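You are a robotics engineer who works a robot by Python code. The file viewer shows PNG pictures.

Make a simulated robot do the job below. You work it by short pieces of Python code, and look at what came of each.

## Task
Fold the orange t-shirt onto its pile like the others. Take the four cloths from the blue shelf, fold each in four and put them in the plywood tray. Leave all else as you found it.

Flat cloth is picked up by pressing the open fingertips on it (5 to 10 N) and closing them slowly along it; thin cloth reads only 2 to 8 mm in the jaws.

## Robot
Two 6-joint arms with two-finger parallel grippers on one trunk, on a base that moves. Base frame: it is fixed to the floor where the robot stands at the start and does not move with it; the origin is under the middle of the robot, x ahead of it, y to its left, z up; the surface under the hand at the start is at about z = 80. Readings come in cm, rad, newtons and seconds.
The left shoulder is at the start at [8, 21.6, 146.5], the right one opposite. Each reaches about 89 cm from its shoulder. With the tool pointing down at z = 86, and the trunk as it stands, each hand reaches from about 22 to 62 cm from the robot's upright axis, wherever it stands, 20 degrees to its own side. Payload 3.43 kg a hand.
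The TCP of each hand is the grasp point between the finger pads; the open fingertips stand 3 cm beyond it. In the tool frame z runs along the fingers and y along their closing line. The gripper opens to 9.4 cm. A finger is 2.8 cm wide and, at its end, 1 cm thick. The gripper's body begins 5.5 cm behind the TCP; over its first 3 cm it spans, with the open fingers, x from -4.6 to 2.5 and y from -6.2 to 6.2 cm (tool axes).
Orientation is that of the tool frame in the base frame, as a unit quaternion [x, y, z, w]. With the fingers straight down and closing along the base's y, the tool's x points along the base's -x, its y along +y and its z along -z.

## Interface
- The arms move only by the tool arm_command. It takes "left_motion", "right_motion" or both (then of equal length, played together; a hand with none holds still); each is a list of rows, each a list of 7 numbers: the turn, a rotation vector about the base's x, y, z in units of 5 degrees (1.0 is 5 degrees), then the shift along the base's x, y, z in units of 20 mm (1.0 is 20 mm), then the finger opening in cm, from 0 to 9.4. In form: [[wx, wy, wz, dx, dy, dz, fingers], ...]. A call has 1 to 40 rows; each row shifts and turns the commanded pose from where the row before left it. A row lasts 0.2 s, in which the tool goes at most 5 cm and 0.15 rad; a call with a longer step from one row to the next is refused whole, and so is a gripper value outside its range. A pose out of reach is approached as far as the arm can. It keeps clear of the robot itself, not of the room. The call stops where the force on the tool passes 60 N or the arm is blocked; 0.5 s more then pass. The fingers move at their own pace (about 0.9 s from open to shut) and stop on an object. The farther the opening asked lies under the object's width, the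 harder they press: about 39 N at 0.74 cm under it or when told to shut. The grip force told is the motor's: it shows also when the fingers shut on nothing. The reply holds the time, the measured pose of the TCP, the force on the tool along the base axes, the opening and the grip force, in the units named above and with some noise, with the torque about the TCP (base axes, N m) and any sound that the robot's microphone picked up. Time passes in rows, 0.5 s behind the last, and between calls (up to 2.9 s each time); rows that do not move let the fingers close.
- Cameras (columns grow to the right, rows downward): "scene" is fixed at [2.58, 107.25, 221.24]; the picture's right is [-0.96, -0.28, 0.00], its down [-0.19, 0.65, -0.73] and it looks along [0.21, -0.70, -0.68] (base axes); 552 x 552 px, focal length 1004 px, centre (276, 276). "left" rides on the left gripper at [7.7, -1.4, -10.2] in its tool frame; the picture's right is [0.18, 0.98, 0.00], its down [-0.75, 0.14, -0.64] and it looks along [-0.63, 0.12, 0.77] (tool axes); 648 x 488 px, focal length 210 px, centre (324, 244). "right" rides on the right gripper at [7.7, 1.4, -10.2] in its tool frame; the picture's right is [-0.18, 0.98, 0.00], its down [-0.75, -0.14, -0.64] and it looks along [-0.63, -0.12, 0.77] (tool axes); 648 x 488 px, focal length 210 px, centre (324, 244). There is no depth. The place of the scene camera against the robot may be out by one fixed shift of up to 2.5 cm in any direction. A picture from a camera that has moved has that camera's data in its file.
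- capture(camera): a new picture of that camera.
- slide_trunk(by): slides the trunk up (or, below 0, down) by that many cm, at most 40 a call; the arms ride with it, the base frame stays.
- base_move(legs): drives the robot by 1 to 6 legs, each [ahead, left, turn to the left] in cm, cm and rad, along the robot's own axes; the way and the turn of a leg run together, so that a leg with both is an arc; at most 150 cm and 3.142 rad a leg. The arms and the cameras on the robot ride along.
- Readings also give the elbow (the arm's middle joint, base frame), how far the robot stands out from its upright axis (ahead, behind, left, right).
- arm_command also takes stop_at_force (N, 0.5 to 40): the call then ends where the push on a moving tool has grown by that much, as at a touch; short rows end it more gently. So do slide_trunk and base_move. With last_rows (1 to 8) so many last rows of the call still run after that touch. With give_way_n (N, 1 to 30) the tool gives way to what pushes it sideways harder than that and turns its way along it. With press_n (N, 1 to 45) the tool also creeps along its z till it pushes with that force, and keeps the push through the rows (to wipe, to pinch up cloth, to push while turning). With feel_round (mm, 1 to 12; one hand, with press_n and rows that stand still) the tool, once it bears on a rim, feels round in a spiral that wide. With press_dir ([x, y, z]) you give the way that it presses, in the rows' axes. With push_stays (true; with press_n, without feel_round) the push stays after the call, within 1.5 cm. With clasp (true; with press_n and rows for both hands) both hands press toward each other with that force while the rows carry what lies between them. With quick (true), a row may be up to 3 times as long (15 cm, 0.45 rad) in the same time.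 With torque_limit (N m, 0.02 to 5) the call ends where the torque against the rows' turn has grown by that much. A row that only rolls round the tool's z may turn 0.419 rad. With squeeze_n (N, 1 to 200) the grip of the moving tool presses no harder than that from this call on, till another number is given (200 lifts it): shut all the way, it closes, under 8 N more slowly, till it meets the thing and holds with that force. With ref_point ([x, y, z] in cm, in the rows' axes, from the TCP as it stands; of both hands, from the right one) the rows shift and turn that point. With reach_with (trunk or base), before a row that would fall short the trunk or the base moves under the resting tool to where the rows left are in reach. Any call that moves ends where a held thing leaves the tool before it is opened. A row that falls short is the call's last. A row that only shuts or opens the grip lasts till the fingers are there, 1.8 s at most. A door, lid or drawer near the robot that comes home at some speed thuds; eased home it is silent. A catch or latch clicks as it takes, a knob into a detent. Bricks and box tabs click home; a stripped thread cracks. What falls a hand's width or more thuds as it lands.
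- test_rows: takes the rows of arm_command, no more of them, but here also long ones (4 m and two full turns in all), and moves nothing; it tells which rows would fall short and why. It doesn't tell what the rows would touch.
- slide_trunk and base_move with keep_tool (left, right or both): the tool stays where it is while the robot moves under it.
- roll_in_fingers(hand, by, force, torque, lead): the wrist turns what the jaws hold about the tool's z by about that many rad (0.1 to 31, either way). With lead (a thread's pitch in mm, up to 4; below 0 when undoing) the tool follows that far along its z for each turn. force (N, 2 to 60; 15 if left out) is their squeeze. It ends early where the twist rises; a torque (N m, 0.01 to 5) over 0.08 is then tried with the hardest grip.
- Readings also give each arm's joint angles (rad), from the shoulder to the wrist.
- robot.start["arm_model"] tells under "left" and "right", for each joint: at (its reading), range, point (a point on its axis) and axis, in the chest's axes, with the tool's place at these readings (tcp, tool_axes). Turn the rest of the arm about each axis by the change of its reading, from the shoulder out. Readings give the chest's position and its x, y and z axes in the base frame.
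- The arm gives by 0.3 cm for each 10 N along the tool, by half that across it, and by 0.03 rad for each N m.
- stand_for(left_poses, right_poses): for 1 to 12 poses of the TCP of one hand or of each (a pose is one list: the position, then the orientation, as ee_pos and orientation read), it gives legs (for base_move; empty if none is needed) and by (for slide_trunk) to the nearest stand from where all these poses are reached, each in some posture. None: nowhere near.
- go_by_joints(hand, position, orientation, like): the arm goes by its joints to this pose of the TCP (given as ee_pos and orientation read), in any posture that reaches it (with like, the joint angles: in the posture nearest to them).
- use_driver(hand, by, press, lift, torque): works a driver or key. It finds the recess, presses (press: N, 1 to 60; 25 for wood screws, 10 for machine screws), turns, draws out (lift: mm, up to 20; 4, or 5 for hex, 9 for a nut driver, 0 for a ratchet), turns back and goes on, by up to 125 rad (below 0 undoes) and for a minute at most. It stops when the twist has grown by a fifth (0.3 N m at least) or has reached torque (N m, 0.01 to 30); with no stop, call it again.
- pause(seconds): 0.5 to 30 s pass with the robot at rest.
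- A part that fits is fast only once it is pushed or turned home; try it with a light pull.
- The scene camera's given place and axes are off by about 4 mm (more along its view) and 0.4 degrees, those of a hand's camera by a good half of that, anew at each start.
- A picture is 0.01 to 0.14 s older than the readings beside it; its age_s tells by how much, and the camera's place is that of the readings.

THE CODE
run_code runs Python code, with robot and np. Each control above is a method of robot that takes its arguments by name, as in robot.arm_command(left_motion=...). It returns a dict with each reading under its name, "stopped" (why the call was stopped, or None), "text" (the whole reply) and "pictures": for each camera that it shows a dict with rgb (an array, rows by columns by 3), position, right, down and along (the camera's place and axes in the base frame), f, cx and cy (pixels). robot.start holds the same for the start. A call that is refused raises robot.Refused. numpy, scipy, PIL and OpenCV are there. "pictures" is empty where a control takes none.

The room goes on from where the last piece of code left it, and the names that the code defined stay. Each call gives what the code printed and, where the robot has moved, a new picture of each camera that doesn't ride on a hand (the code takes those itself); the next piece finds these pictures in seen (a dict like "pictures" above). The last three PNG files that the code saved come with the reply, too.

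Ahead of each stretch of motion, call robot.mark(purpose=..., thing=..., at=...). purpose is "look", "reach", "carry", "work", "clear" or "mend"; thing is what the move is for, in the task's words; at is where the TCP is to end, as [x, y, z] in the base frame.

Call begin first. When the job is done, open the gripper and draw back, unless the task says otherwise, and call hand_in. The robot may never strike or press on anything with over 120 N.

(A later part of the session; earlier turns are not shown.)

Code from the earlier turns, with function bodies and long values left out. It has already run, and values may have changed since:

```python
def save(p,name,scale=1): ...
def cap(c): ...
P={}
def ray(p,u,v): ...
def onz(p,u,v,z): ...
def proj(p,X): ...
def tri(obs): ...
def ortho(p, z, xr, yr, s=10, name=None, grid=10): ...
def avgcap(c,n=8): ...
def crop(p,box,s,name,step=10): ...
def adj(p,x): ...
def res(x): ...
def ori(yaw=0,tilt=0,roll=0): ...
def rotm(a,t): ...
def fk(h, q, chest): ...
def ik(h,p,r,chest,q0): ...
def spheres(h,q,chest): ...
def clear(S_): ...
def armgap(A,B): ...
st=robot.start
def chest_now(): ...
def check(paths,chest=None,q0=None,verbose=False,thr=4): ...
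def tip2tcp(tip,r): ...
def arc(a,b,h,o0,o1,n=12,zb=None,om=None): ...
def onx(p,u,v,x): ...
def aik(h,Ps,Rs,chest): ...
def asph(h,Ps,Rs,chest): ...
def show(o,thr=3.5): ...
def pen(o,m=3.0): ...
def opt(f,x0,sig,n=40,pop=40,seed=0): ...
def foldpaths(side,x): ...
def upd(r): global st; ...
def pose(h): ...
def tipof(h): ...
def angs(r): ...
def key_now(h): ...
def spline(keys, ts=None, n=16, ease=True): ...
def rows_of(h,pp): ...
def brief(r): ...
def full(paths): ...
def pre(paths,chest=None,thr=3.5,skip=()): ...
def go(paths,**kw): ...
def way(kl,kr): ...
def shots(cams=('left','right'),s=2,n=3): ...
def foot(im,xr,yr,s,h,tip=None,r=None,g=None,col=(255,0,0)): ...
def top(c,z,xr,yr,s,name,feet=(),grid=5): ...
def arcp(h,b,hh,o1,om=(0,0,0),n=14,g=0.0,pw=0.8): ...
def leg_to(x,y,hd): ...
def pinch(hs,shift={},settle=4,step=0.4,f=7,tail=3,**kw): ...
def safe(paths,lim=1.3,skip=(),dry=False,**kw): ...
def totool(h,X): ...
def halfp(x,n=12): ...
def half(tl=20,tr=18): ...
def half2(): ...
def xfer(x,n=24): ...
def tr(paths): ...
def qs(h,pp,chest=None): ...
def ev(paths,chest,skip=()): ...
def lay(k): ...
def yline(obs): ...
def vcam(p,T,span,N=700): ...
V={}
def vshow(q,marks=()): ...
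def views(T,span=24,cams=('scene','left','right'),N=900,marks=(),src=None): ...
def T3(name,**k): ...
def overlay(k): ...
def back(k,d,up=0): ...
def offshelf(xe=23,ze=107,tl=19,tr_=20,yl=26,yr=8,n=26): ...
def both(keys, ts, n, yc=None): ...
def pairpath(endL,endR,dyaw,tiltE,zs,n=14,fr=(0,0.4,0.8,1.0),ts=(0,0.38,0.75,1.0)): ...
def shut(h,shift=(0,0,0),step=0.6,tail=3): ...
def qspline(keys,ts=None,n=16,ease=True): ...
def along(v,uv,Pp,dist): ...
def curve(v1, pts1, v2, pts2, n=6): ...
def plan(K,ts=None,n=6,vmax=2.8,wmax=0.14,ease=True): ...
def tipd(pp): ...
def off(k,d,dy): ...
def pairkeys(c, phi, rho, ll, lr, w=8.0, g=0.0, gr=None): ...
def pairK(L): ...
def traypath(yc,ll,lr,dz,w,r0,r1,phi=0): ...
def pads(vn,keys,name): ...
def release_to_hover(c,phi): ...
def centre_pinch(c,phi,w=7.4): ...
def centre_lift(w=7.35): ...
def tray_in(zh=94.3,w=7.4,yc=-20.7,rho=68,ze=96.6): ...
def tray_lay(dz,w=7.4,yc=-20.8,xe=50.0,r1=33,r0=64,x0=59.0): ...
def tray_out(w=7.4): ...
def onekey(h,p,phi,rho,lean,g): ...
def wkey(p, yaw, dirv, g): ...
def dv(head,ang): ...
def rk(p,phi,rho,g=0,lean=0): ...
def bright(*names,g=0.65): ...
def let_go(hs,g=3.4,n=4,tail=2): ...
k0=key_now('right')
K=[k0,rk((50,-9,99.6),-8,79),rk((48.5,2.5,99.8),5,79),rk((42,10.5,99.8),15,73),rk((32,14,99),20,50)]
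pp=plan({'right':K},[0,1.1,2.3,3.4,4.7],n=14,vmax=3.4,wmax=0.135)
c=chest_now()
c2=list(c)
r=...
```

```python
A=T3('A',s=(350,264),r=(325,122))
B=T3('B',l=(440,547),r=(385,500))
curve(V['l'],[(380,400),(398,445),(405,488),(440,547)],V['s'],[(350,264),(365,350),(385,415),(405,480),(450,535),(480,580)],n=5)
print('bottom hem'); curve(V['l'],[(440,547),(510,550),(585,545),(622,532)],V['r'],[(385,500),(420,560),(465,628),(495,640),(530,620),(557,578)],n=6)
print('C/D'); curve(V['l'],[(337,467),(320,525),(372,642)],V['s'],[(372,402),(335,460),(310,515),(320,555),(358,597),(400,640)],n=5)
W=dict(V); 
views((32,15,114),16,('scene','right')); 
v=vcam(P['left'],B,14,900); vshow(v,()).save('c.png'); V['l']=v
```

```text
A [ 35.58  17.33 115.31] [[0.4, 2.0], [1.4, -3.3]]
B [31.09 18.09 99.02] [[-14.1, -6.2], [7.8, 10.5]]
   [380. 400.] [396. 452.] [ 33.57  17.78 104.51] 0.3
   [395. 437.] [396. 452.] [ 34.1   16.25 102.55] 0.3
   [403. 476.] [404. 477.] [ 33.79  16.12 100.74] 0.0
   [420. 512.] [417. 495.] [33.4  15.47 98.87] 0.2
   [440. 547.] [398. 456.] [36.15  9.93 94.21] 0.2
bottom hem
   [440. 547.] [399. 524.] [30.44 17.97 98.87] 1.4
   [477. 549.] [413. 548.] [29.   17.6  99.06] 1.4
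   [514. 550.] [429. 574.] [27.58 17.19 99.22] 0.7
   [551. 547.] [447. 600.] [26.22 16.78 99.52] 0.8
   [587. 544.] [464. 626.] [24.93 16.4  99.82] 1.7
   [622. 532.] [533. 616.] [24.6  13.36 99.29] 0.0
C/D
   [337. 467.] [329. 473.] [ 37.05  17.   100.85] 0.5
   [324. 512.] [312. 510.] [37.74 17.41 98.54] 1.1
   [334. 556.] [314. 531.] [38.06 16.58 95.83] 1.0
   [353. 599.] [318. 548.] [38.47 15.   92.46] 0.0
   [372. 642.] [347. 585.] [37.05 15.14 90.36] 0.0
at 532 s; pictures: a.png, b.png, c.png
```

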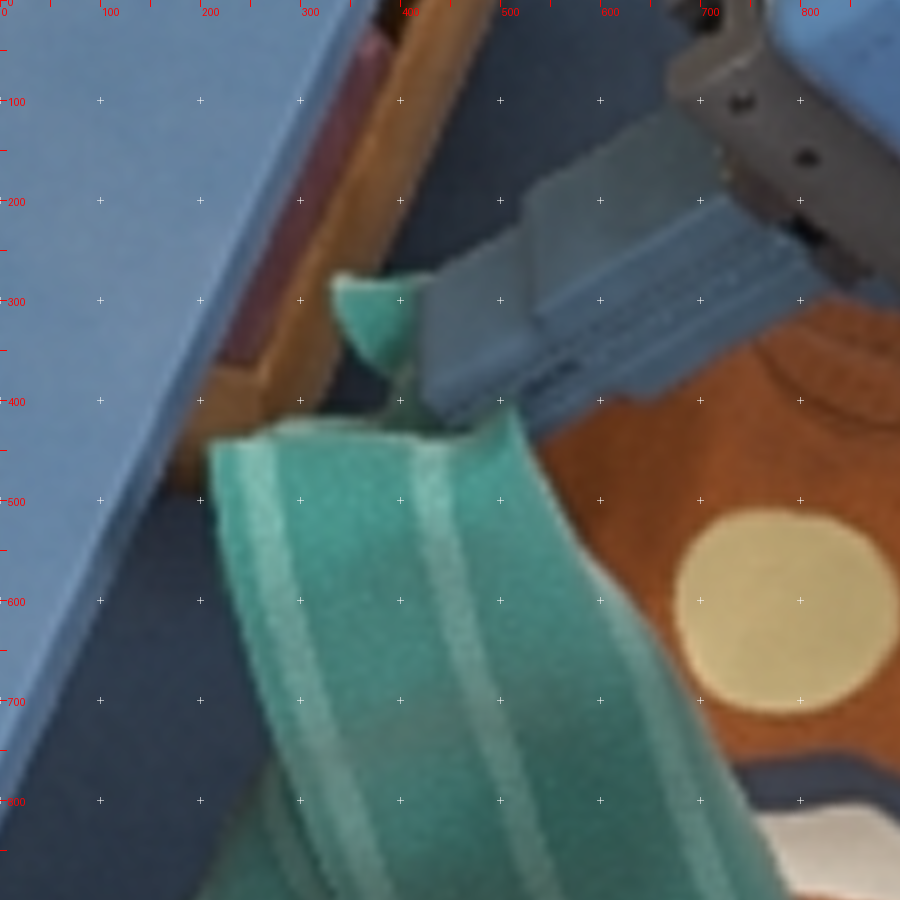

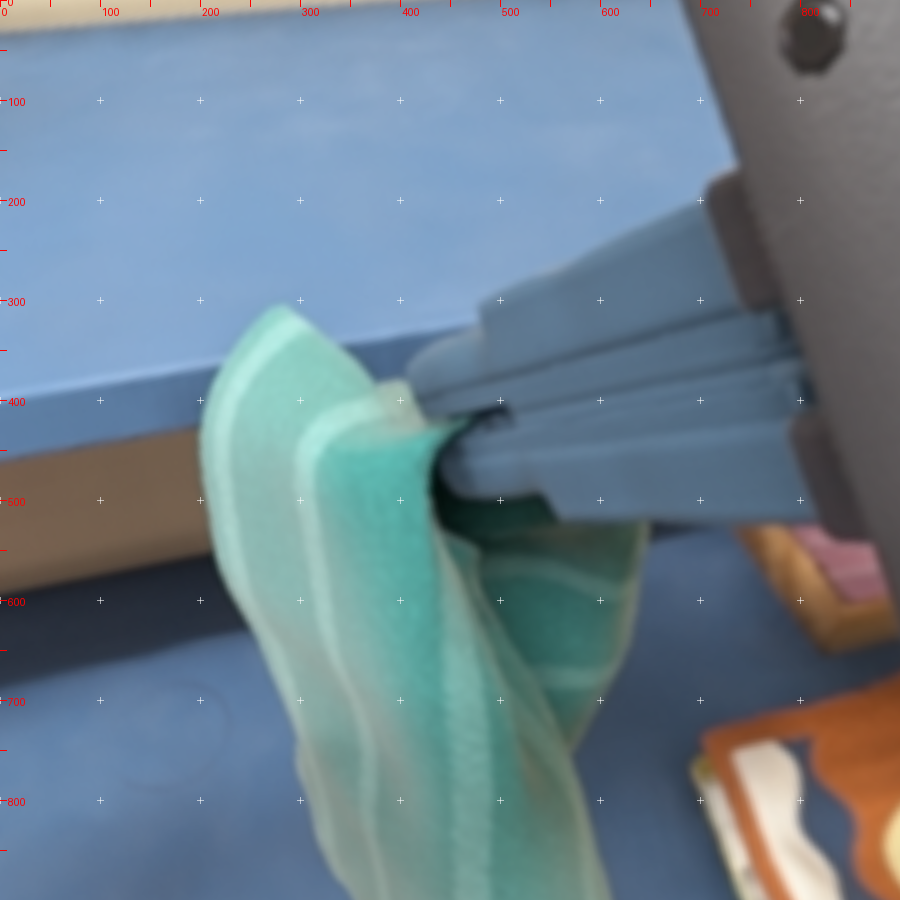

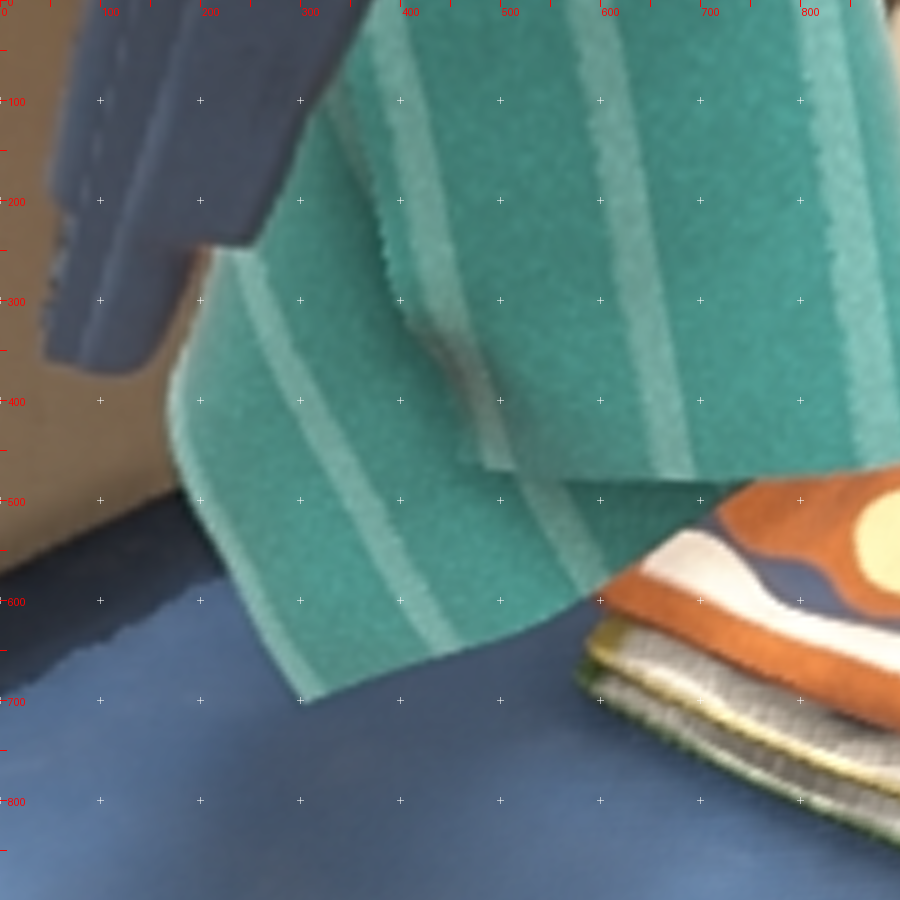

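```python
kl,kr=key_now('left'),key_now('right')
for phi,rho in [(125,25),(125,35),(110,35),(140,20)]:
  KR=[kr,rk((30.5,14,118.5),(20+phi)/2,(50+rho)/2+3),rk((29,14.5,122),phi,rho)]
  KL=[kl,[27,28.5,102,-56,55,12,3],[23,28,99,-50,68,0,3]]
  pp=plan({'left':KL,'right':KR},None,n=10,vmax=2.8,wmax=0.145)
  safe(pp,dry=True,skip=('table',))
  print(phi,rho,qs('right',pp['right'],chest_now())[0][-1].round(2),qs('left',pp['left'],chest_now())[0][-1].round(2))
print([ (np.round(j['range'],2)) for j in robot.start['arm_model']['right']['joints']] if 'joints' in robot.start['arm_model']['right'] else robot.start['arm_model']['right'].keys())
```

```text
{'r:joint': (-9.0, 16, 'j6'), 'l:trunk': (1.3, 16, 'upper')}
   left rows 16 max step 0.87 0.047
   right rows 16 max step 0.63 0.145
left hand would fall short: row 7, 8, 9, 10, 11, 12, 13, 14, 15, 16 (row 7: the arm would meet the robot's body; short by 0.7 cm and 0.035 rad; the last pose is in reach with the trunk moved by -20.0 cm; with reach_with the robot looks for a place from which the rows are in reach)
right hand would fall short: row 10, 11, 12, 13, 14, 15, 16 (row 10: joint 5 at its end (1 is at the shoulder); short by 0.8 cm and 0.157 rad; no clear posture reaches the last pose from here; it does with the tool turned by [0.489, -0.07, -0.157] rad about the base axes; with reach_with the robot looks for a place from which the rows are in reach)
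NOT RUN {'r:joint': (np.float64(-9.01725639037795), np.int64(16), 'j6'), 'test': 1}
125 25 [-0.46  0.65 -0.    1.87  0.72 -2.46  0.43] [ 0.77 -0.37  0.    1.95  1.19 -1.65 -1.58]
{'r:joint': (-7.3, 16, 'j6'), 'l:trunk': (1.3, 16, 'upper')}
   left rows 16 max step 0.87 0.047
   right rows 16 max step 0.6 0.144
left hand would fall short: row 7, 8, 9, 10, 11, 12, 13, 14, 15, 16 (row 7: the arm would meet the robot's body; short by 0.7 cm and 0.035 rad; the last pose is in reach with the trunk moved by -20.0 cm; with reach_with the robot looks for a place from which the rows are in reach)
right hand would fall short: row 11, 12, 13, 14, 15, 16 (row 11: joint 5 at its end (1 is at the shoulder); short by 0.7 cm and 0.14 rad; no clear posture reaches the last pose from here; it does with the tool turned by [0.471, -0.035, -0.209] rad about the base axes; with reach_with the robot looks for a place from which the rows are in reach)
NOT RUN {'r:joint': (np.float64(-7.297870040475649), np.int64(16), 'j6'), 'test': 1}
125 35 [-0.38  0.62 -0.    1.83  0.93 -2.37  0.49] [ 0.77 -0.37  0.    1.95  1.19 -1.65 -1.58]
{'r:joint': (-5.8, 14, 'j6'), 'l:trunk': (1.3, 14, 'upper')}
   left rows 14 max step 0.99 0.054
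   right rows 14 max step 0.7 0.142
left hand would fall short: row 6, 7, 8, 9, 10, 11, 12, 13, 14 (row 6: the arm would meet the robot's body; short by 0.5 cm and 0.035 rad; the last pose is in reach with the trunk moved by -20.0 cm; with reach_with the robot looks for a place from which the rows are in reach)
right hand would fall short: row 10, 11, 12, 13, 14 (row 10: joint 5 at its end (1 is at the shoulder); short by 0.5 cm and 0.087 rad; no clear posture reaches the last pose from here; it does with the base -20.0 cm ahead and 0.0 to the left; it does with the tool turned by [0.489, 0.175, 0.0] rad about the base axes; with reach_with the robot looks for a place from which the rows are in reach)
NOT RUN {'r:joint': (np.float64(-5.7591607010822), np.int64(14), 'j6'), 'test': 1}
110 35 [-0.37  0.56 -0.    1.97  0.87 -2.3   0.7 ] [ 0.77 -0.37  0.    1.95  1.19 -1.65 -1.58]
{'r:joint': (-10.7, 19, 'j6'), 'l:trunk': (1.3, 19, 'upper')}
   left rows 19 max step 0.73 0.04
   right rows 19 max step 0.55 0.139
left hand would fall short: row 8, 9, 10, 11, 12, 13, 14, 15, 16, 17, 18, 19 (row 8: the arm would meet the robot's body; short by 0.4 cm and 0.017 rad; the last pose is in reach with the trunk moved by -20.0 cm; with reach_with the robot looks for a place from which the rows are in reach)
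right hand would fall short: row 10, 11, 12, 13, 14, 15, 16, 17, 18, 19 (row 10: joint 5 at its end (1 is at the shoulder); short by 0.5 cm and 0.105 rad; no clear posture reaches the last pose from here; with reach_with the robot looks for a place from which the rows are in reach)
NOT RUN {'r:joint': (np.float64(-10.702422006782069), np.int64(19), 'j6'), 'test': 1}
140 20 [-0.51  0.7  -0.    1.8   0.6  -2.54  0.13] [ 0.77 -0.37  0.    1.95  1.19 -1.65 -1.58]
dict_keys(['at', 'range', 'point', 'axis', 'slides', 'tcp', 'tool_axes'])
at 532 s; pictures: scene
```

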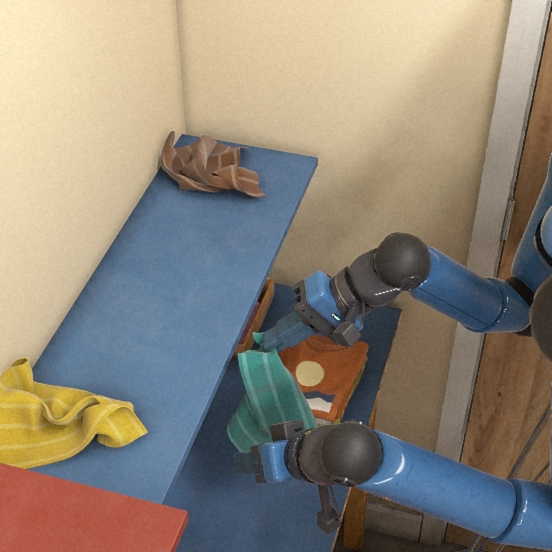

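```python
print(np.round(robot.start['arm_model']['right']['range'],2))
kl,kr=key_now('left'),key_now('right')
def mn(o): 
    k=min(o,key=lambda k:o[k][0]); return f"{k} {o[k][0]:.1f} {o[k][2]}"
for cz in (146.2,150.2):
  ch=list(chest_now()); ch[2]=cz
  for z in (113,116):
    for phi,rho,lean in [(70,45,0),(90,45,0),(90,40,15),(110,35,20),(130,20,25),(110,45,10)]:
        pp={'right':qspline([kr,rk((31,14,z),phi,rho,0,lean)],None,8)}
        q=qs('right',pp['right'],ch)[0][-1]
        print(cz,z,phi,rho,lean,q.round(2))
for cz in (146.2,150.2):
  ch=list(chest_now()); ch[2]=cz
  for p in [(30,22,90),(30,22,98)]:
    for yaw,tilt in [(-90,60),(-75,60),(-60,60),(-45,60),(-75,75)]:
        pp={'left':qspline([kl,[*p,yaw,tilt,0,3]],None,8)}
        q=qs('left',pp['left'],ch)[0][-1]
        o=ev(full(pp),ch,('table',)); o={k:v for k,v in o.items() if k.startswith('l:')}
        print(cz,p,yaw,tilt,q.round(2),mn(o))
```

```text
[[-1.87  1.87]
 [-1.15  2.16]
 [ 0.    0.  ]
 [ 0.03  2.57]
 [-2.86  2.86]
 [-2.01  2.01]
 [-3.    3.  ]]
146.2 113 70 45 0 [-0.37  0.14 -0.    2.17  0.57 -1.71  0.98]
146.2 113 90 45 0 [-0.29  0.26 -0.    2.    0.79 -1.87  0.69]
146.2 113 90 40 15 [-0.4   0.15 -0.    2.19  0.5  -1.74  0.73]
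146.2 113 110 35 20 [-0.37  0.23 -0.    2.11  0.59 -1.85  0.44]
146.2 113 130 20 25 [-0.43  0.29 -0.    2.09  0.46 -1.97  0.08]
146.2 113 110 45 10 [-0.28  0.3  -0.    1.94  0.85 -1.91  0.43]
146.2 116 70 45 0 [-0.37  0.2  -0.    2.22  0.58 -1.79  1.03]
146.2 116 90 45 0 [-0.29  0.31 -0.    2.04  0.81 -1.93  0.76]
146.2 116 90 40 15 [-0.4   0.21 -0.    2.23  0.51 -1.83  0.78]
146.2 116 110 35 20 [-0.37  0.28 -0.    2.15  0.61 -1.93  0.49]
146.2 116 130 20 25 [-0.43  0.35 -0.    2.12  0.48 -2.05  0.13]
146.2 116 110 45 10 [-0.28  0.34 -0.    1.98  0.87 -1.97  0.51]
150.2 113 70 45 0 [-0.37  0.08 -0.    2.11  0.56 -1.6   0.9 ]
150.2 113 90 45 0 [-0.29  0.2  -0.    1.94  0.77 -1.79  0.6 ]
150.2 113 90 40 15 [-0.4   0.09 -0.    2.12  0.49 -1.63  0.67]
150.2 113 110 35 20 [-0.37  0.16 -0.    2.05  0.57 -1.75  0.37]
150.2 113 130 20 25 [-0.43  0.22 -0.    2.03  0.44 -1.86  0.03]
150.2 113 110 45 10 [-0.28  0.24 -0.    1.88  0.82 -1.83  0.34]
150.2 116 70 45 0 [-0.37  0.12 -0.    2.16  0.57 -1.68  0.96]
150.2 116 90 45 0 [-0.29  0.24 -0.    1.99  0.78 -1.85  0.67]
150.2 116 90 40 15 [-0.4   0.14 -0.    2.17  0.5  -1.71  0.72]
150.2 116 110 35 20 [-0.37  0.21 -0.    2.09  0.58 -1.83  0.42]
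150.2 116 130 20 25 [-0.43  0.27 -0.    2.08  0.46 -1.95  0.07]
150.2 116 110 45 10 [-0.28  0.28 -0.    1.93  0.84 -1.89  0.41]
146.2 (30, 22, 90) -90 60 [ 0.34  0.14  0.    1.26  0.98 -1.77 -1.9 ] l:trunk 4.6 upper
146.2 (30, 22, 90) -75 60 [ 0.38 -0.01  0.    1.44  1.04 -1.6  -1.75] l:trunk 4.6 upper
146.2 (30, 22, 90) -60 60 [ 0.37 -0.16  0.    1.59  1.06 -1.37 -1.62] l:trunk 4.3 upper
146.2 (30, 22, 90) -45 60 [ 0.31 -0.3   0.    1.71  1.06 -1.08 -1.47] l:trunk 3.1 upper
146.2 (30, 22, 90) -75 75 [ 0.45  0.06  0.    1.17  1.26 -1.65 -1.95] l:trunk 4.4 upper
146.2 (30, 22, 98) -90 60 [ 0.34  0.1   0.    1.56  1.05 -1.91 -1.66] l:redshelf 1.5 ball
146.2 (30, 22, 98) -75 60 [ 0.38 -0.04  0.    1.73  1.06 -1.73 -1.53] l:trunk 4.6 upper
146.2 (30, 22, 98) -60 60 [ 0.37 -0.19  0.    1.87  1.03 -1.5  -1.4 ] l:trunk 4.6 upper
146.2 (30, 22, 98) -45 60 [ 0.31 -0.33  0.    1.99  0.97 -1.21 -1.24] l:trunk 3.2 upper
146.2 (30, 22, 98) -75 75 [ 0.45 -0.02  0.    1.52  1.29 -1.73 -1.68] l:trunk 4.6 upper
150.2 (30, 22, 90) -90 60 [ 0.34  0.18  0.    1.07  0.96 -1.69 -2.02] l:trunk 3.7 upper
150.2 (30, 22, 90) -75 60 [ 0.38  0.02  0.    1.27  1.04 -1.53 -1.87] l:trunk 3.7 upper
150.2 (30, 22, 90) -60 60 [ 0.37 -0.12  0.    1.43  1.09 -1.31 -1.74] l:trunk 3.7 upper
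150.2 (30, 22, 90) -45 60 [ 0.31 -0.26  0.    1.54  1.12 -1.02 -1.6 ] l:trunk 3.1 upper
150.2 (30, 22, 90) -75 75 [ 0.45  0.13  0.    0.93  1.25 -1.6  -2.11] l:trunk 3.7 upper
150.2 (30, 22, 98) -90 60 [ 0.34  0.11  0.    1.42  1.01 -1.85 -1.78] l:redshelf 1.5 ball
150.2 (30, 22, 98) -75 60 [ 0.38 -0.04  0.    1.59  1.04 -1.66 -1.64] l:trunk 3.7 upper
150.2 (30, 22, 98) -60 60 [ 0.37 -0.18  0.    1.74  1.04 -1.43 -1.51] l:trunk 3.7 upper
150.2 (30, 22, 98) -45 60 [ 0.31 -0.32  0.    1.85  1.01 -1.14 -1.35] l:trunk 3.1 upper
150.2 (30, 22, 98) -75 75 [ 0.45  0.01  0.    1.36  1.28 -1.69 -1.81] l:trunk 3.7 upper
at 532 s; pictures: none, as the robot has not moved
```

```python
kl,kr=key_now('left'),key_now('right')
KR=[kr,rk((31,14,114.7),70,43,0,10),rk((30,14.5,114.5),120,33,0,22)]
KL=[kl,[29.5,29,100,-66,48,13,3.2],[28,29.5,94.5,-72,56,0,3.4]]
pp=plan({'left':KL,'right':KR},None,n=10,vmax=2.8,wmax=0.14)
print(qs('right',pp['right'],chest_now())[0][-1].round(2),qs('left',pp['left'],chest_now())[0][-1].round(2))
robot.mark(purpose='mend',thing='green cloth',at=[27.2,31.9,96.2])
r=safe(pp,skip=('table',))
if r:
    shots(('scene','left','right'),n=6); views((30,17,100),40)
```

```text
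[-0.37  0.27 -0.    2.11  0.64 -1.94  0.34] [ 0.58 -0.03  0.    1.65  0.97 -1.82 -1.68]
{'r:joint': (1.4, 14, 'j6')}
   left rows 14 max step 1.08 0.062
   right rows 14 max step 0.16 0.137
t 534.9 stopped: None chest [-14.99   7.55 146.18  -0.  ]
  left tip [27.96 29.46 94.55] ang [-72.2  55.6   0.5] F [-0.3, 1.4, 3.6] gap 3.42 grip 0.1
  right tip [ 30.    14.5  114.55] ang [17.3 18.  35. ] F [-0.9, -3.4, -0.9] gap 0.21 grip 37.9
  >> left joints allow a turn about the tool's z of: [1.222, -4.538]
  >> right joints allow a turn about the tool's z of: [2.618, -3.316]
at 536 s; pictures: scene, a.png, b.png, c.png
```

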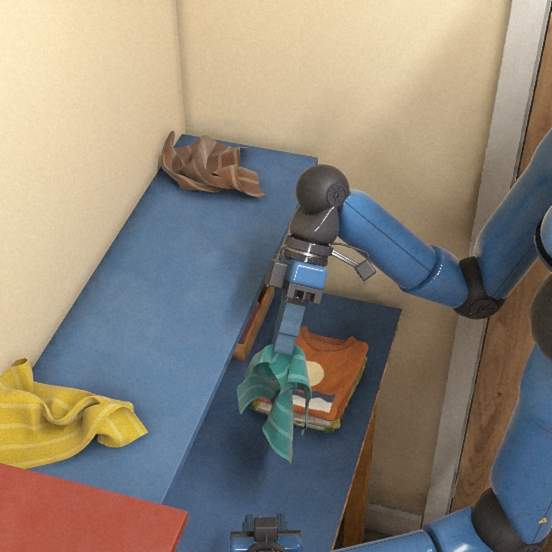

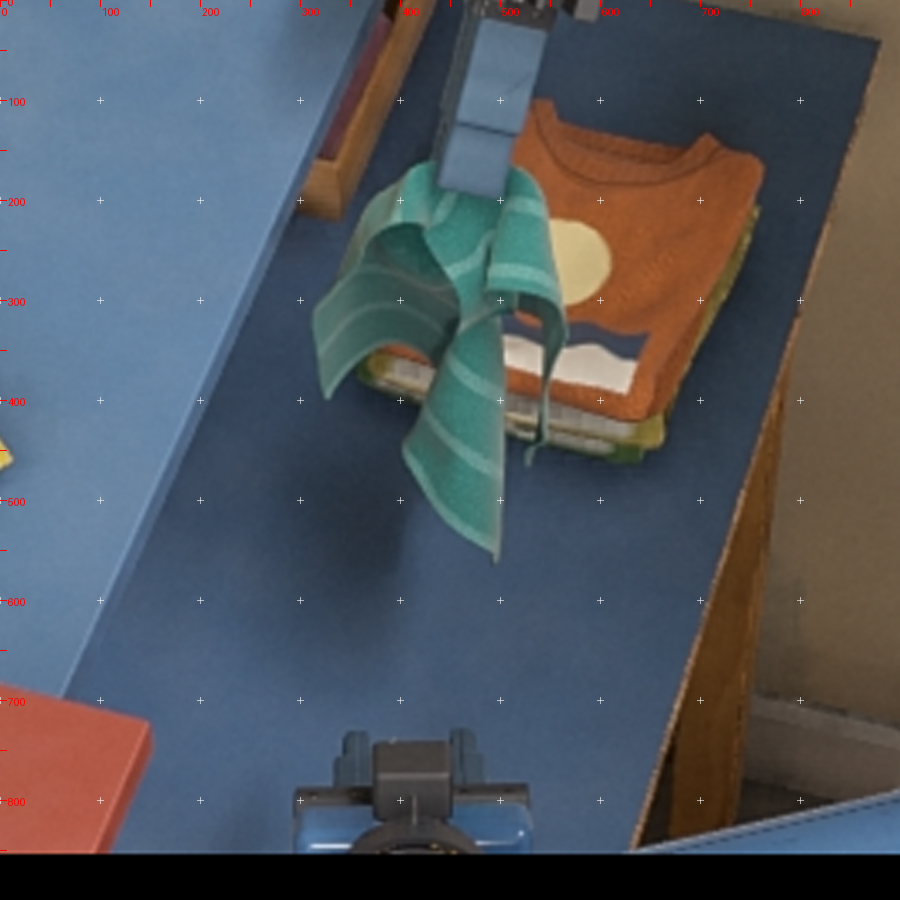

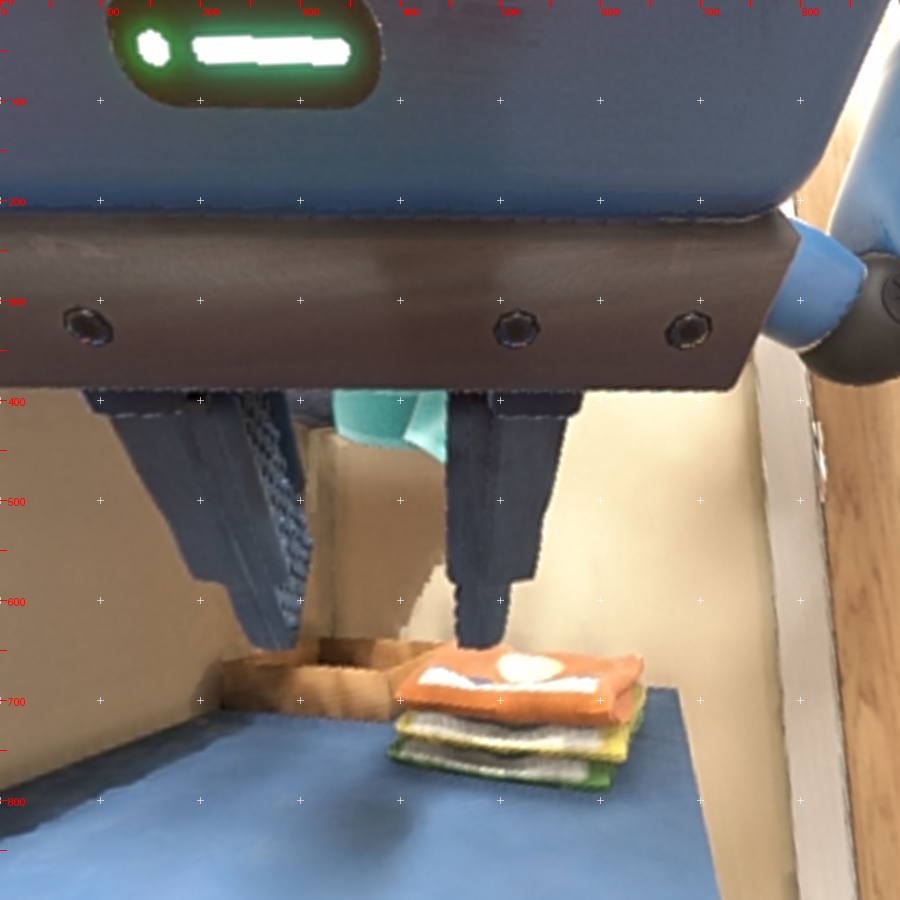

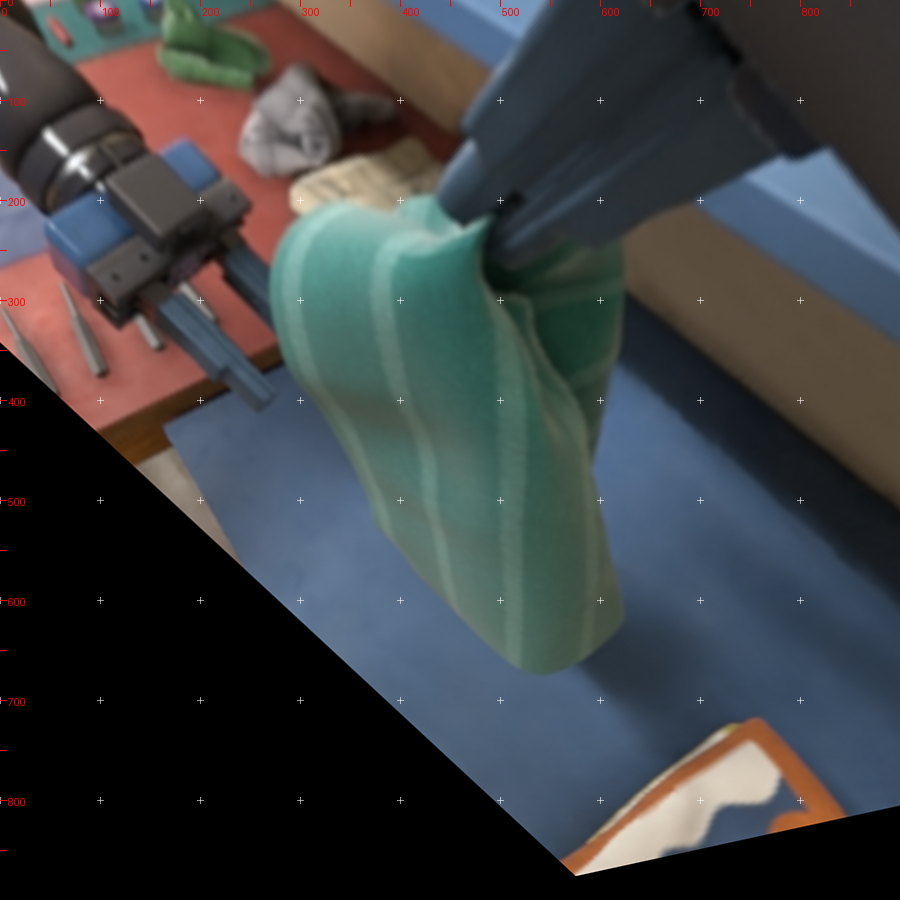

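```python
shots(('scene','left','right'),n=12); views((27,17,103),24); bright('a.png','c.png',g=0.75)
```

```text
at 536 s; pictures: b.png, a.png, c.png
```

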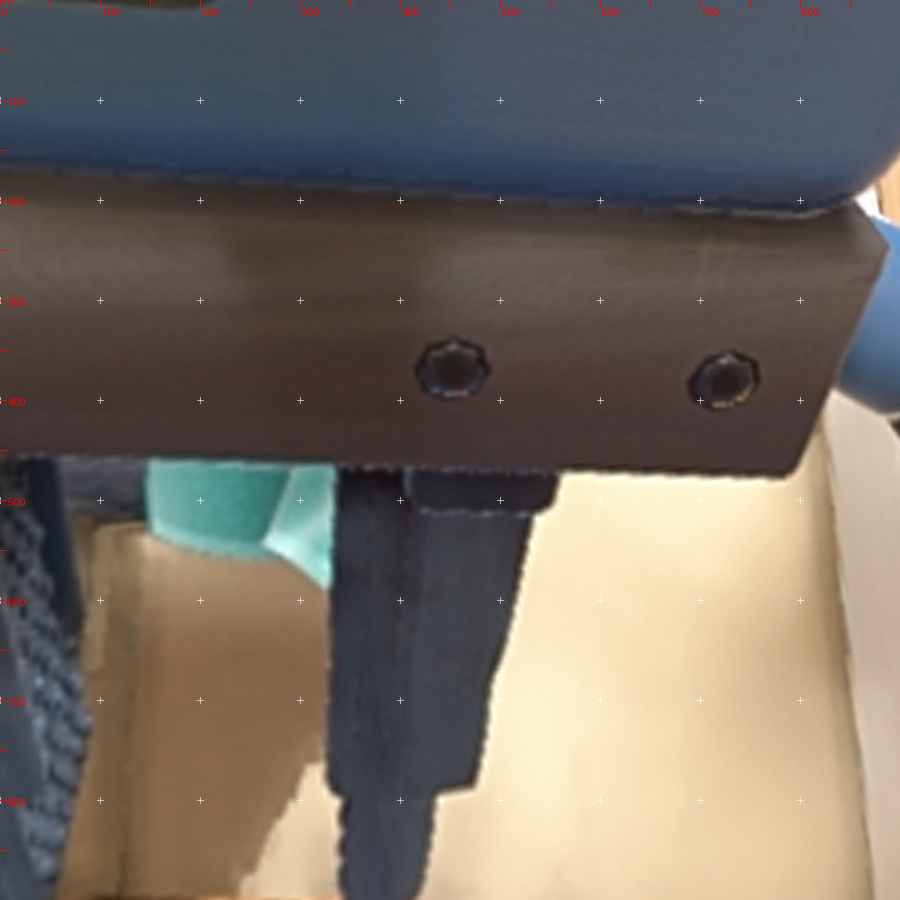

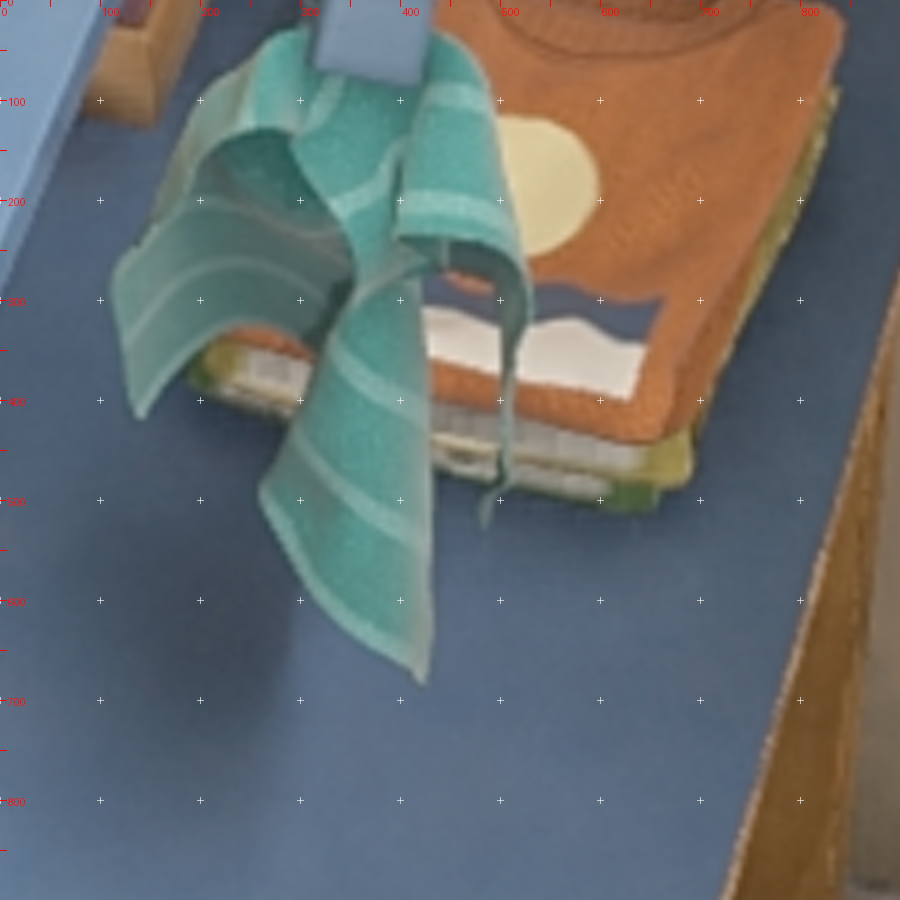

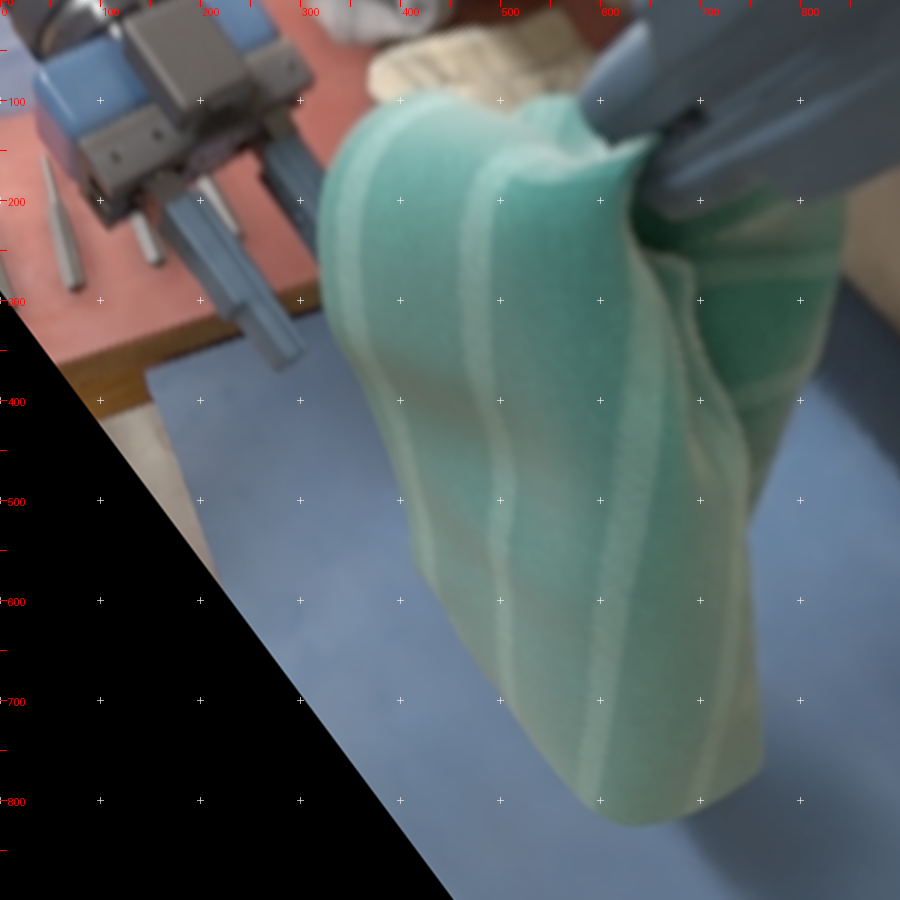

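```python
B=T3('B',s=(485,527),r=(415,565))
print('side hem'); curve(V['r'],[(415,565),(408,500),(385,425),(345,360),(320,290),(320,200)],V['s'],[(485,527),(487,505),(503,485),(506,420),(512,350),(505,285),(480,245),(400,238)],n=8)
print('bottom'); curve(V['r'],[(415,565),(500,700),(580,800),(635,826)],V['s'],[(485,527),(503,485),(510,420),(520,340),(532,310),(525,270)],n=6)
print('C'); curve(V['l'],[(268,540),(330,588)],V['s'],[(262,490),(320,590),(425,683)],n=3)
```

```text
B [25.85 16.21 98.9 ] [[13.2, 3.9], [11.2, -5.9]]
side hem
   [415. 565.] [503. 485.] [ 25.57  15.63 100.15] 22.0
   [409. 510.] [503. 485.] [ 25.6   16.6  101.44] 2.3
   [395. 457.] [505. 452.] [ 25.48  17.09 103.51] 0.2
   [374. 407.] [505. 438.] [ 25.29  17.78 104.98] 0.6
   [345. 360.] [487. 508.] [ 25.27  19.83 104.52] 0.0
   [327. 309.] [505. 433.] [ 24.9   19.36 107.18] 0.4
   [320. 255.] [510. 376.] [ 24.88  19.09 109.18] 0.2
   [320. 200.] [509. 324.] [ 24.99  18.8  110.88] 0.8
bottom
   [415. 565.] [502. 487.] [ 25.58  15.66 100.09] 22.1
   [452. 624.] [502. 487.] [26.01 14.26 98.3 ] 15.7
   [489. 683.] [502. 487.] [26.47 12.77 96.38] 8.9
   [531. 739.] [505. 467.] [26.95 11.02 95.07] 0.4
   [574. 793.] [513. 394.] [27.23  8.95 95.82] 0.2
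   [635. 826.] [525. 270.] [27.44  7.16 99.2 ] 4.6
C
   [268. 540.] [277. 515.] [ 31.47  18.4  100.47] 0.2
   [299. 564.] [311. 574.] [30.23 19.49 99.65] 0.2
   [330. 588.] [340. 608.] [29.3  19.91 98.99] 0.0
at 536 s; pictures: none, as the robot has not moved
```

```python
kl=key_now('left')
G=[26.05,15.25,101.1,-77,95,0,2.9]
pre_=back(G,6.0)
pp=plan({'left':[kl,[25.3,26.5,98.5,-75,78,0,3.1],pre_]},None,n=6,vmax=2.4,wmax=0.14)
print(qs('left',pp['left'],chest_now())[0][-1].round(2))
print(robot.test_rows(left_motion=rows_of('left',plan({'left':[kl,pre_,G]},None,n=12)['left']).tolist())['text'])
robot.mark(purpose='mend',thing='green cloth',at=[25.4,18.2,100.8])
r=safe(pp,skip=('table',))
if r:
    shots(('scene','left','right'),n=8); views(B+[0,1.5,1.5],18); bright('a.png','c.png',g=0.75)
```

```text
[ 0.51 -0.09  0.    1.42  1.59 -1.87 -1.8 ]
every row is in reach
{'l:joint': (1.7, 4, 'j6'), 'r:joint': (1.3, 0, 'j6')}
   left rows 7 max step 1.82 0.133
t 538.3 stopped: None chest [-14.97   7.56 146.18  -0.  ]
  left tip [ 24.69  21.11 100.55] ang [ 101.    84.9 -178. ] F [-3.5, 0.2, 0.9] gap 2.82 grip 0.0
  right tip [ 29.99  14.53 114.56] ang [17.6 18.3 35.1] F [0.2, -2.9, 0.0] gap 0.21 grip 38.2
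  >> left joints allow a turn about the tool's z of: [1.047, -4.712]
at 538 s; pictures: scene, b.png, a.png, c.png
```

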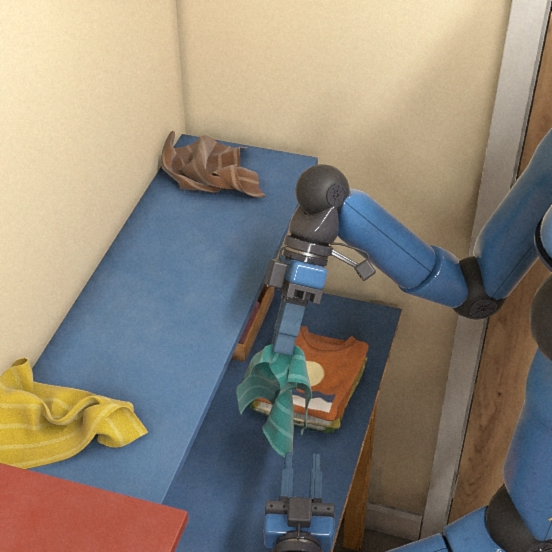

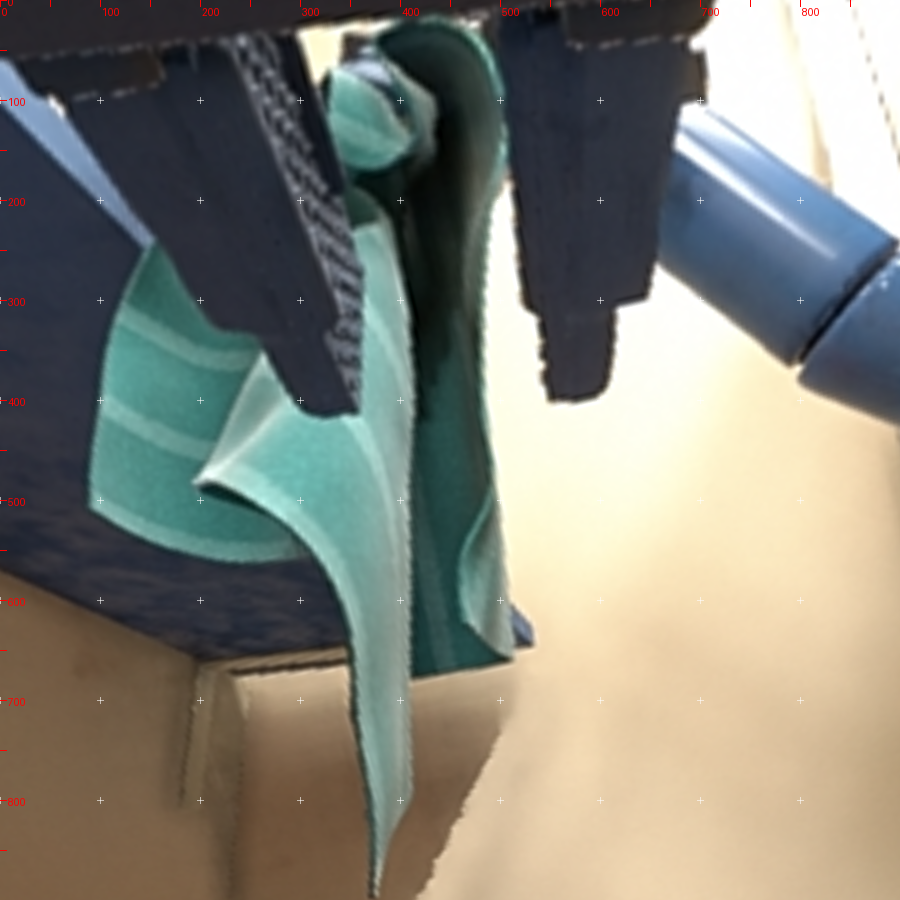

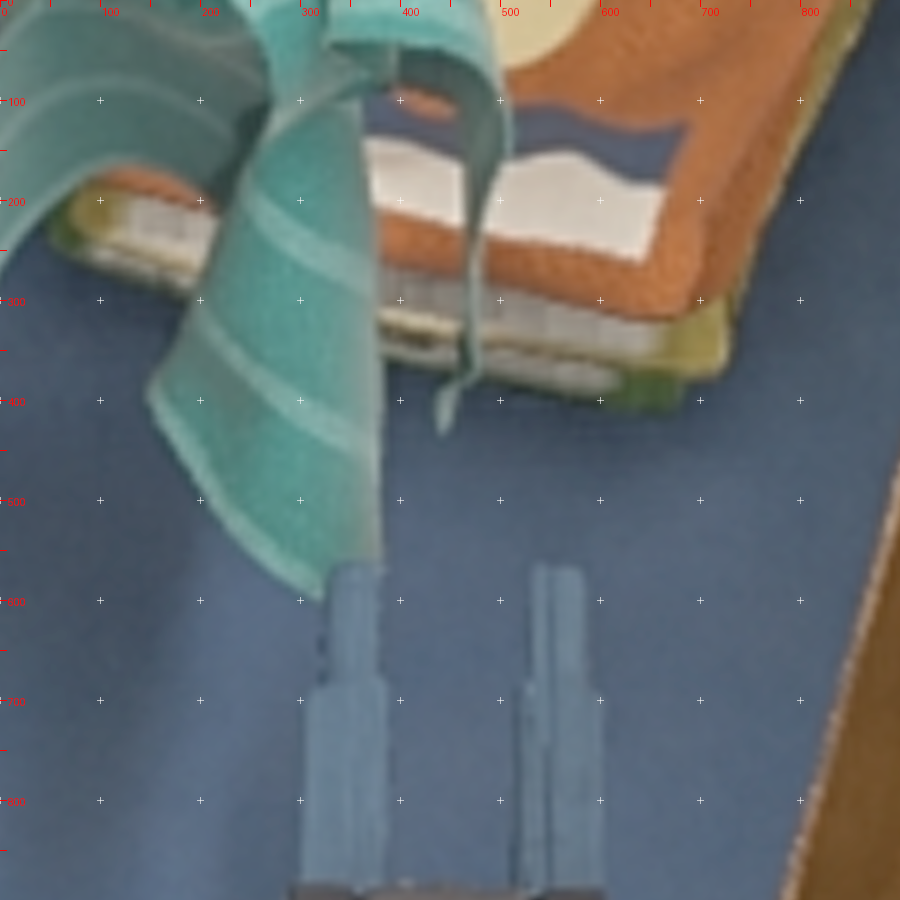

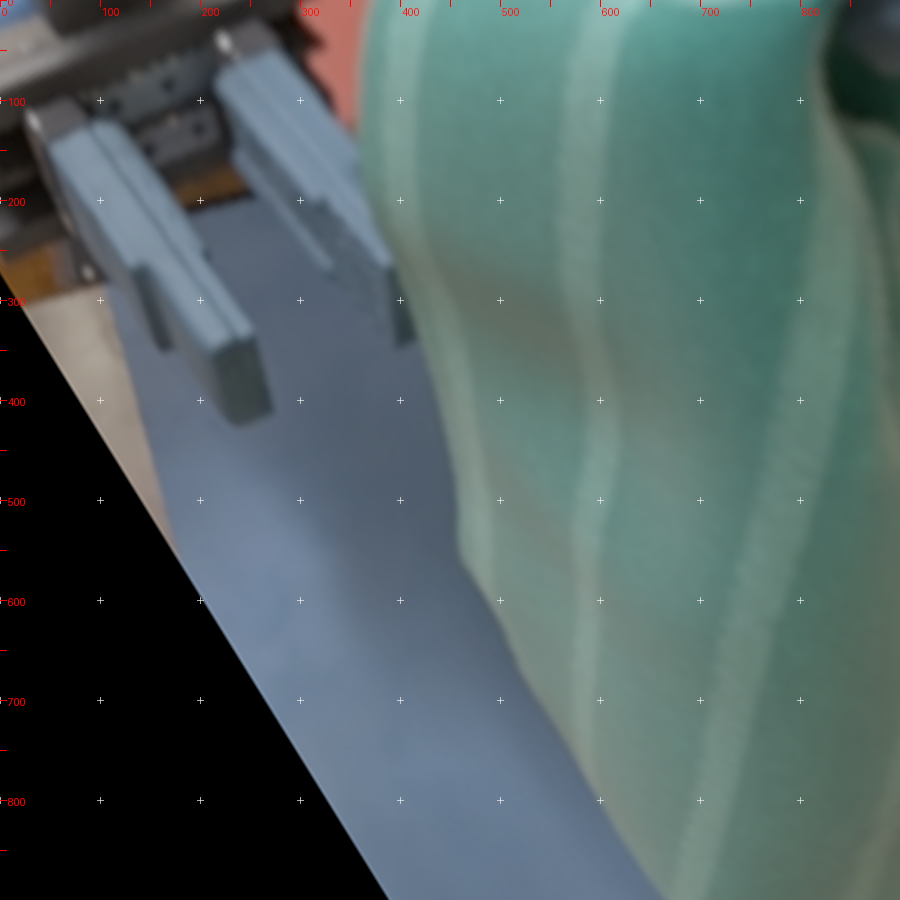

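```python
B=T3('B',s=(442,435),l=(462,620))
B2=T3('B3',s=(442,435),l=(462,620),r=(460,560))
print('side'); curve(V['l'],[(462,620),(460,570),(472,530),(492,490),(482,400),(482,300),(495,180)],V['s'],[(442,435),(438,405),(455,382),(470,370),(470,260),(462,170),(440,90),(400,55)],n=8)
print('side r'); curve(V['l'],[(462,620),(460,570),(472,530),(492,490),(482,400),(482,300),(495,180)],V['r'],[(480,590),(460,560),(455,470),(425,350),(385,230),(360,130),(360,40)],n=8)
T3('bot',l=(512,660),s=(472,375))
T3('C',l=(375,898),s=(365,630))
print(tipof('left')+pose('left')[1].apply([-1.4,1.4,0]),proj(V['s'],tipof('left')+pose('left')[1].apply([-1.4,1.4,0])),proj(V['s'],tipof('left')+pose('left')[1].apply([-1.4,-1.4,0])))
```

```text
B [26.53 15.28 97.69] [[4.4, -0.4], [-4.3, 0.2]]
B3 [26.12 16.01 97.89] [[15.1, 24.7], [2.9, -21.9], [28.7, 12.1]]
side
   [462. 620.] [448. 391.] [26.72 14.4  97.98] 0.8
   [464. 557.] [432.  83.] [ 28.34   9.38 101.56] 1.2
   [488. 498.] [470. 259.] [ 26.41  13.51 101.29] 6.2
   [486. 435.] [470. 264.] [ 26.14  14.56 102.45] 7.7
   [482. 371.] [470. 259.] [ 25.93  15.43 103.69] 7.3
   [482. 307.] [470. 259.] [ 25.66  16.34 104.85] 11.4
   [488. 244.] [470. 259.] [ 25.34  17.21 105.97] 21.9
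   [495. 180.] [470. 264.] [ 24.99  18.11 106.98] 33.4
side r
   [462. 620.] [460. 553.] [25.84 17.01 97.09] 1.5
   [464. 557.] [458. 524.] [25.8  17.07 98.35] 1.0
   [488. 498.] [458. 524.] [25.52 16.3  99.92] 1.9
   [486. 435.] [456. 488.] [ 25.5   16.34 101.39] 0.7
   [482. 371.] [445. 432.] [ 25.44  16.79 102.75] 0.9
   [482. 307.] [431. 376.] [ 25.3   17.1  104.22] 0.4
   [488. 244.] [413. 314.] [ 25.07  17.31 105.84] 1.0
   [495. 180.] [390. 245.] [ 24.8   17.46 107.55] 1.8
bot [26.21 13.28 97.32] [[-11.9, 0.5], [12.9, -0.4]]
C [27.79 16.63 92.38] [[-9.3, 1.1], [7.6, -1.5]]
[ 26.02502724  21.54761721 101.93740416] [393.55315636 549.86151451] [536.84160772 551.59263527]
at 538 s; pictures: none, as the robot has not moved
```

```python
kl=key_now('left')
G=[25.8,14.3,100.0,-77,97,0,2.2]
pp=plan({'left':[kl,back(G,3.0),G]},None,n=6,vmax=1.6,wmax=0.14)
robot.mark(purpose='mend',thing='green cloth',at=[25.1,17.2,99.6])
r=safe(pp,lim=1.0,skip=('table',))
if r:
    shots(('scene','left','right'),n=6); views([25.8,15.5,99.5],12); bright('a.png','b.png','c.png',g=0.75)
```

```text
{'l:joint': (2.8, 0, 'j6'), 'r:joint': (1.3, 0, 'j6')}
   left rows 6 max step 1.56 0.014
t 539.8 stopped: None chest [-14.99   7.55 146.18  -0.  ]
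  left tip [25.83 14.29 99.95] ang [ 102.2   83.1 -179.3] F [-4.0, 1.7, 2.1] gap 2.22 grip 0.0
  right tip [ 30.    14.53 114.54] ang [17.6 18.3 35.1] F [0.1, -3.0, -0.1] gap 0.21 grip 37.6
  >> left joints allow a turn about the tool's z of: [1.047, -4.712]
at 540 s; pictures: scene, a.png, b.png, c.png
```

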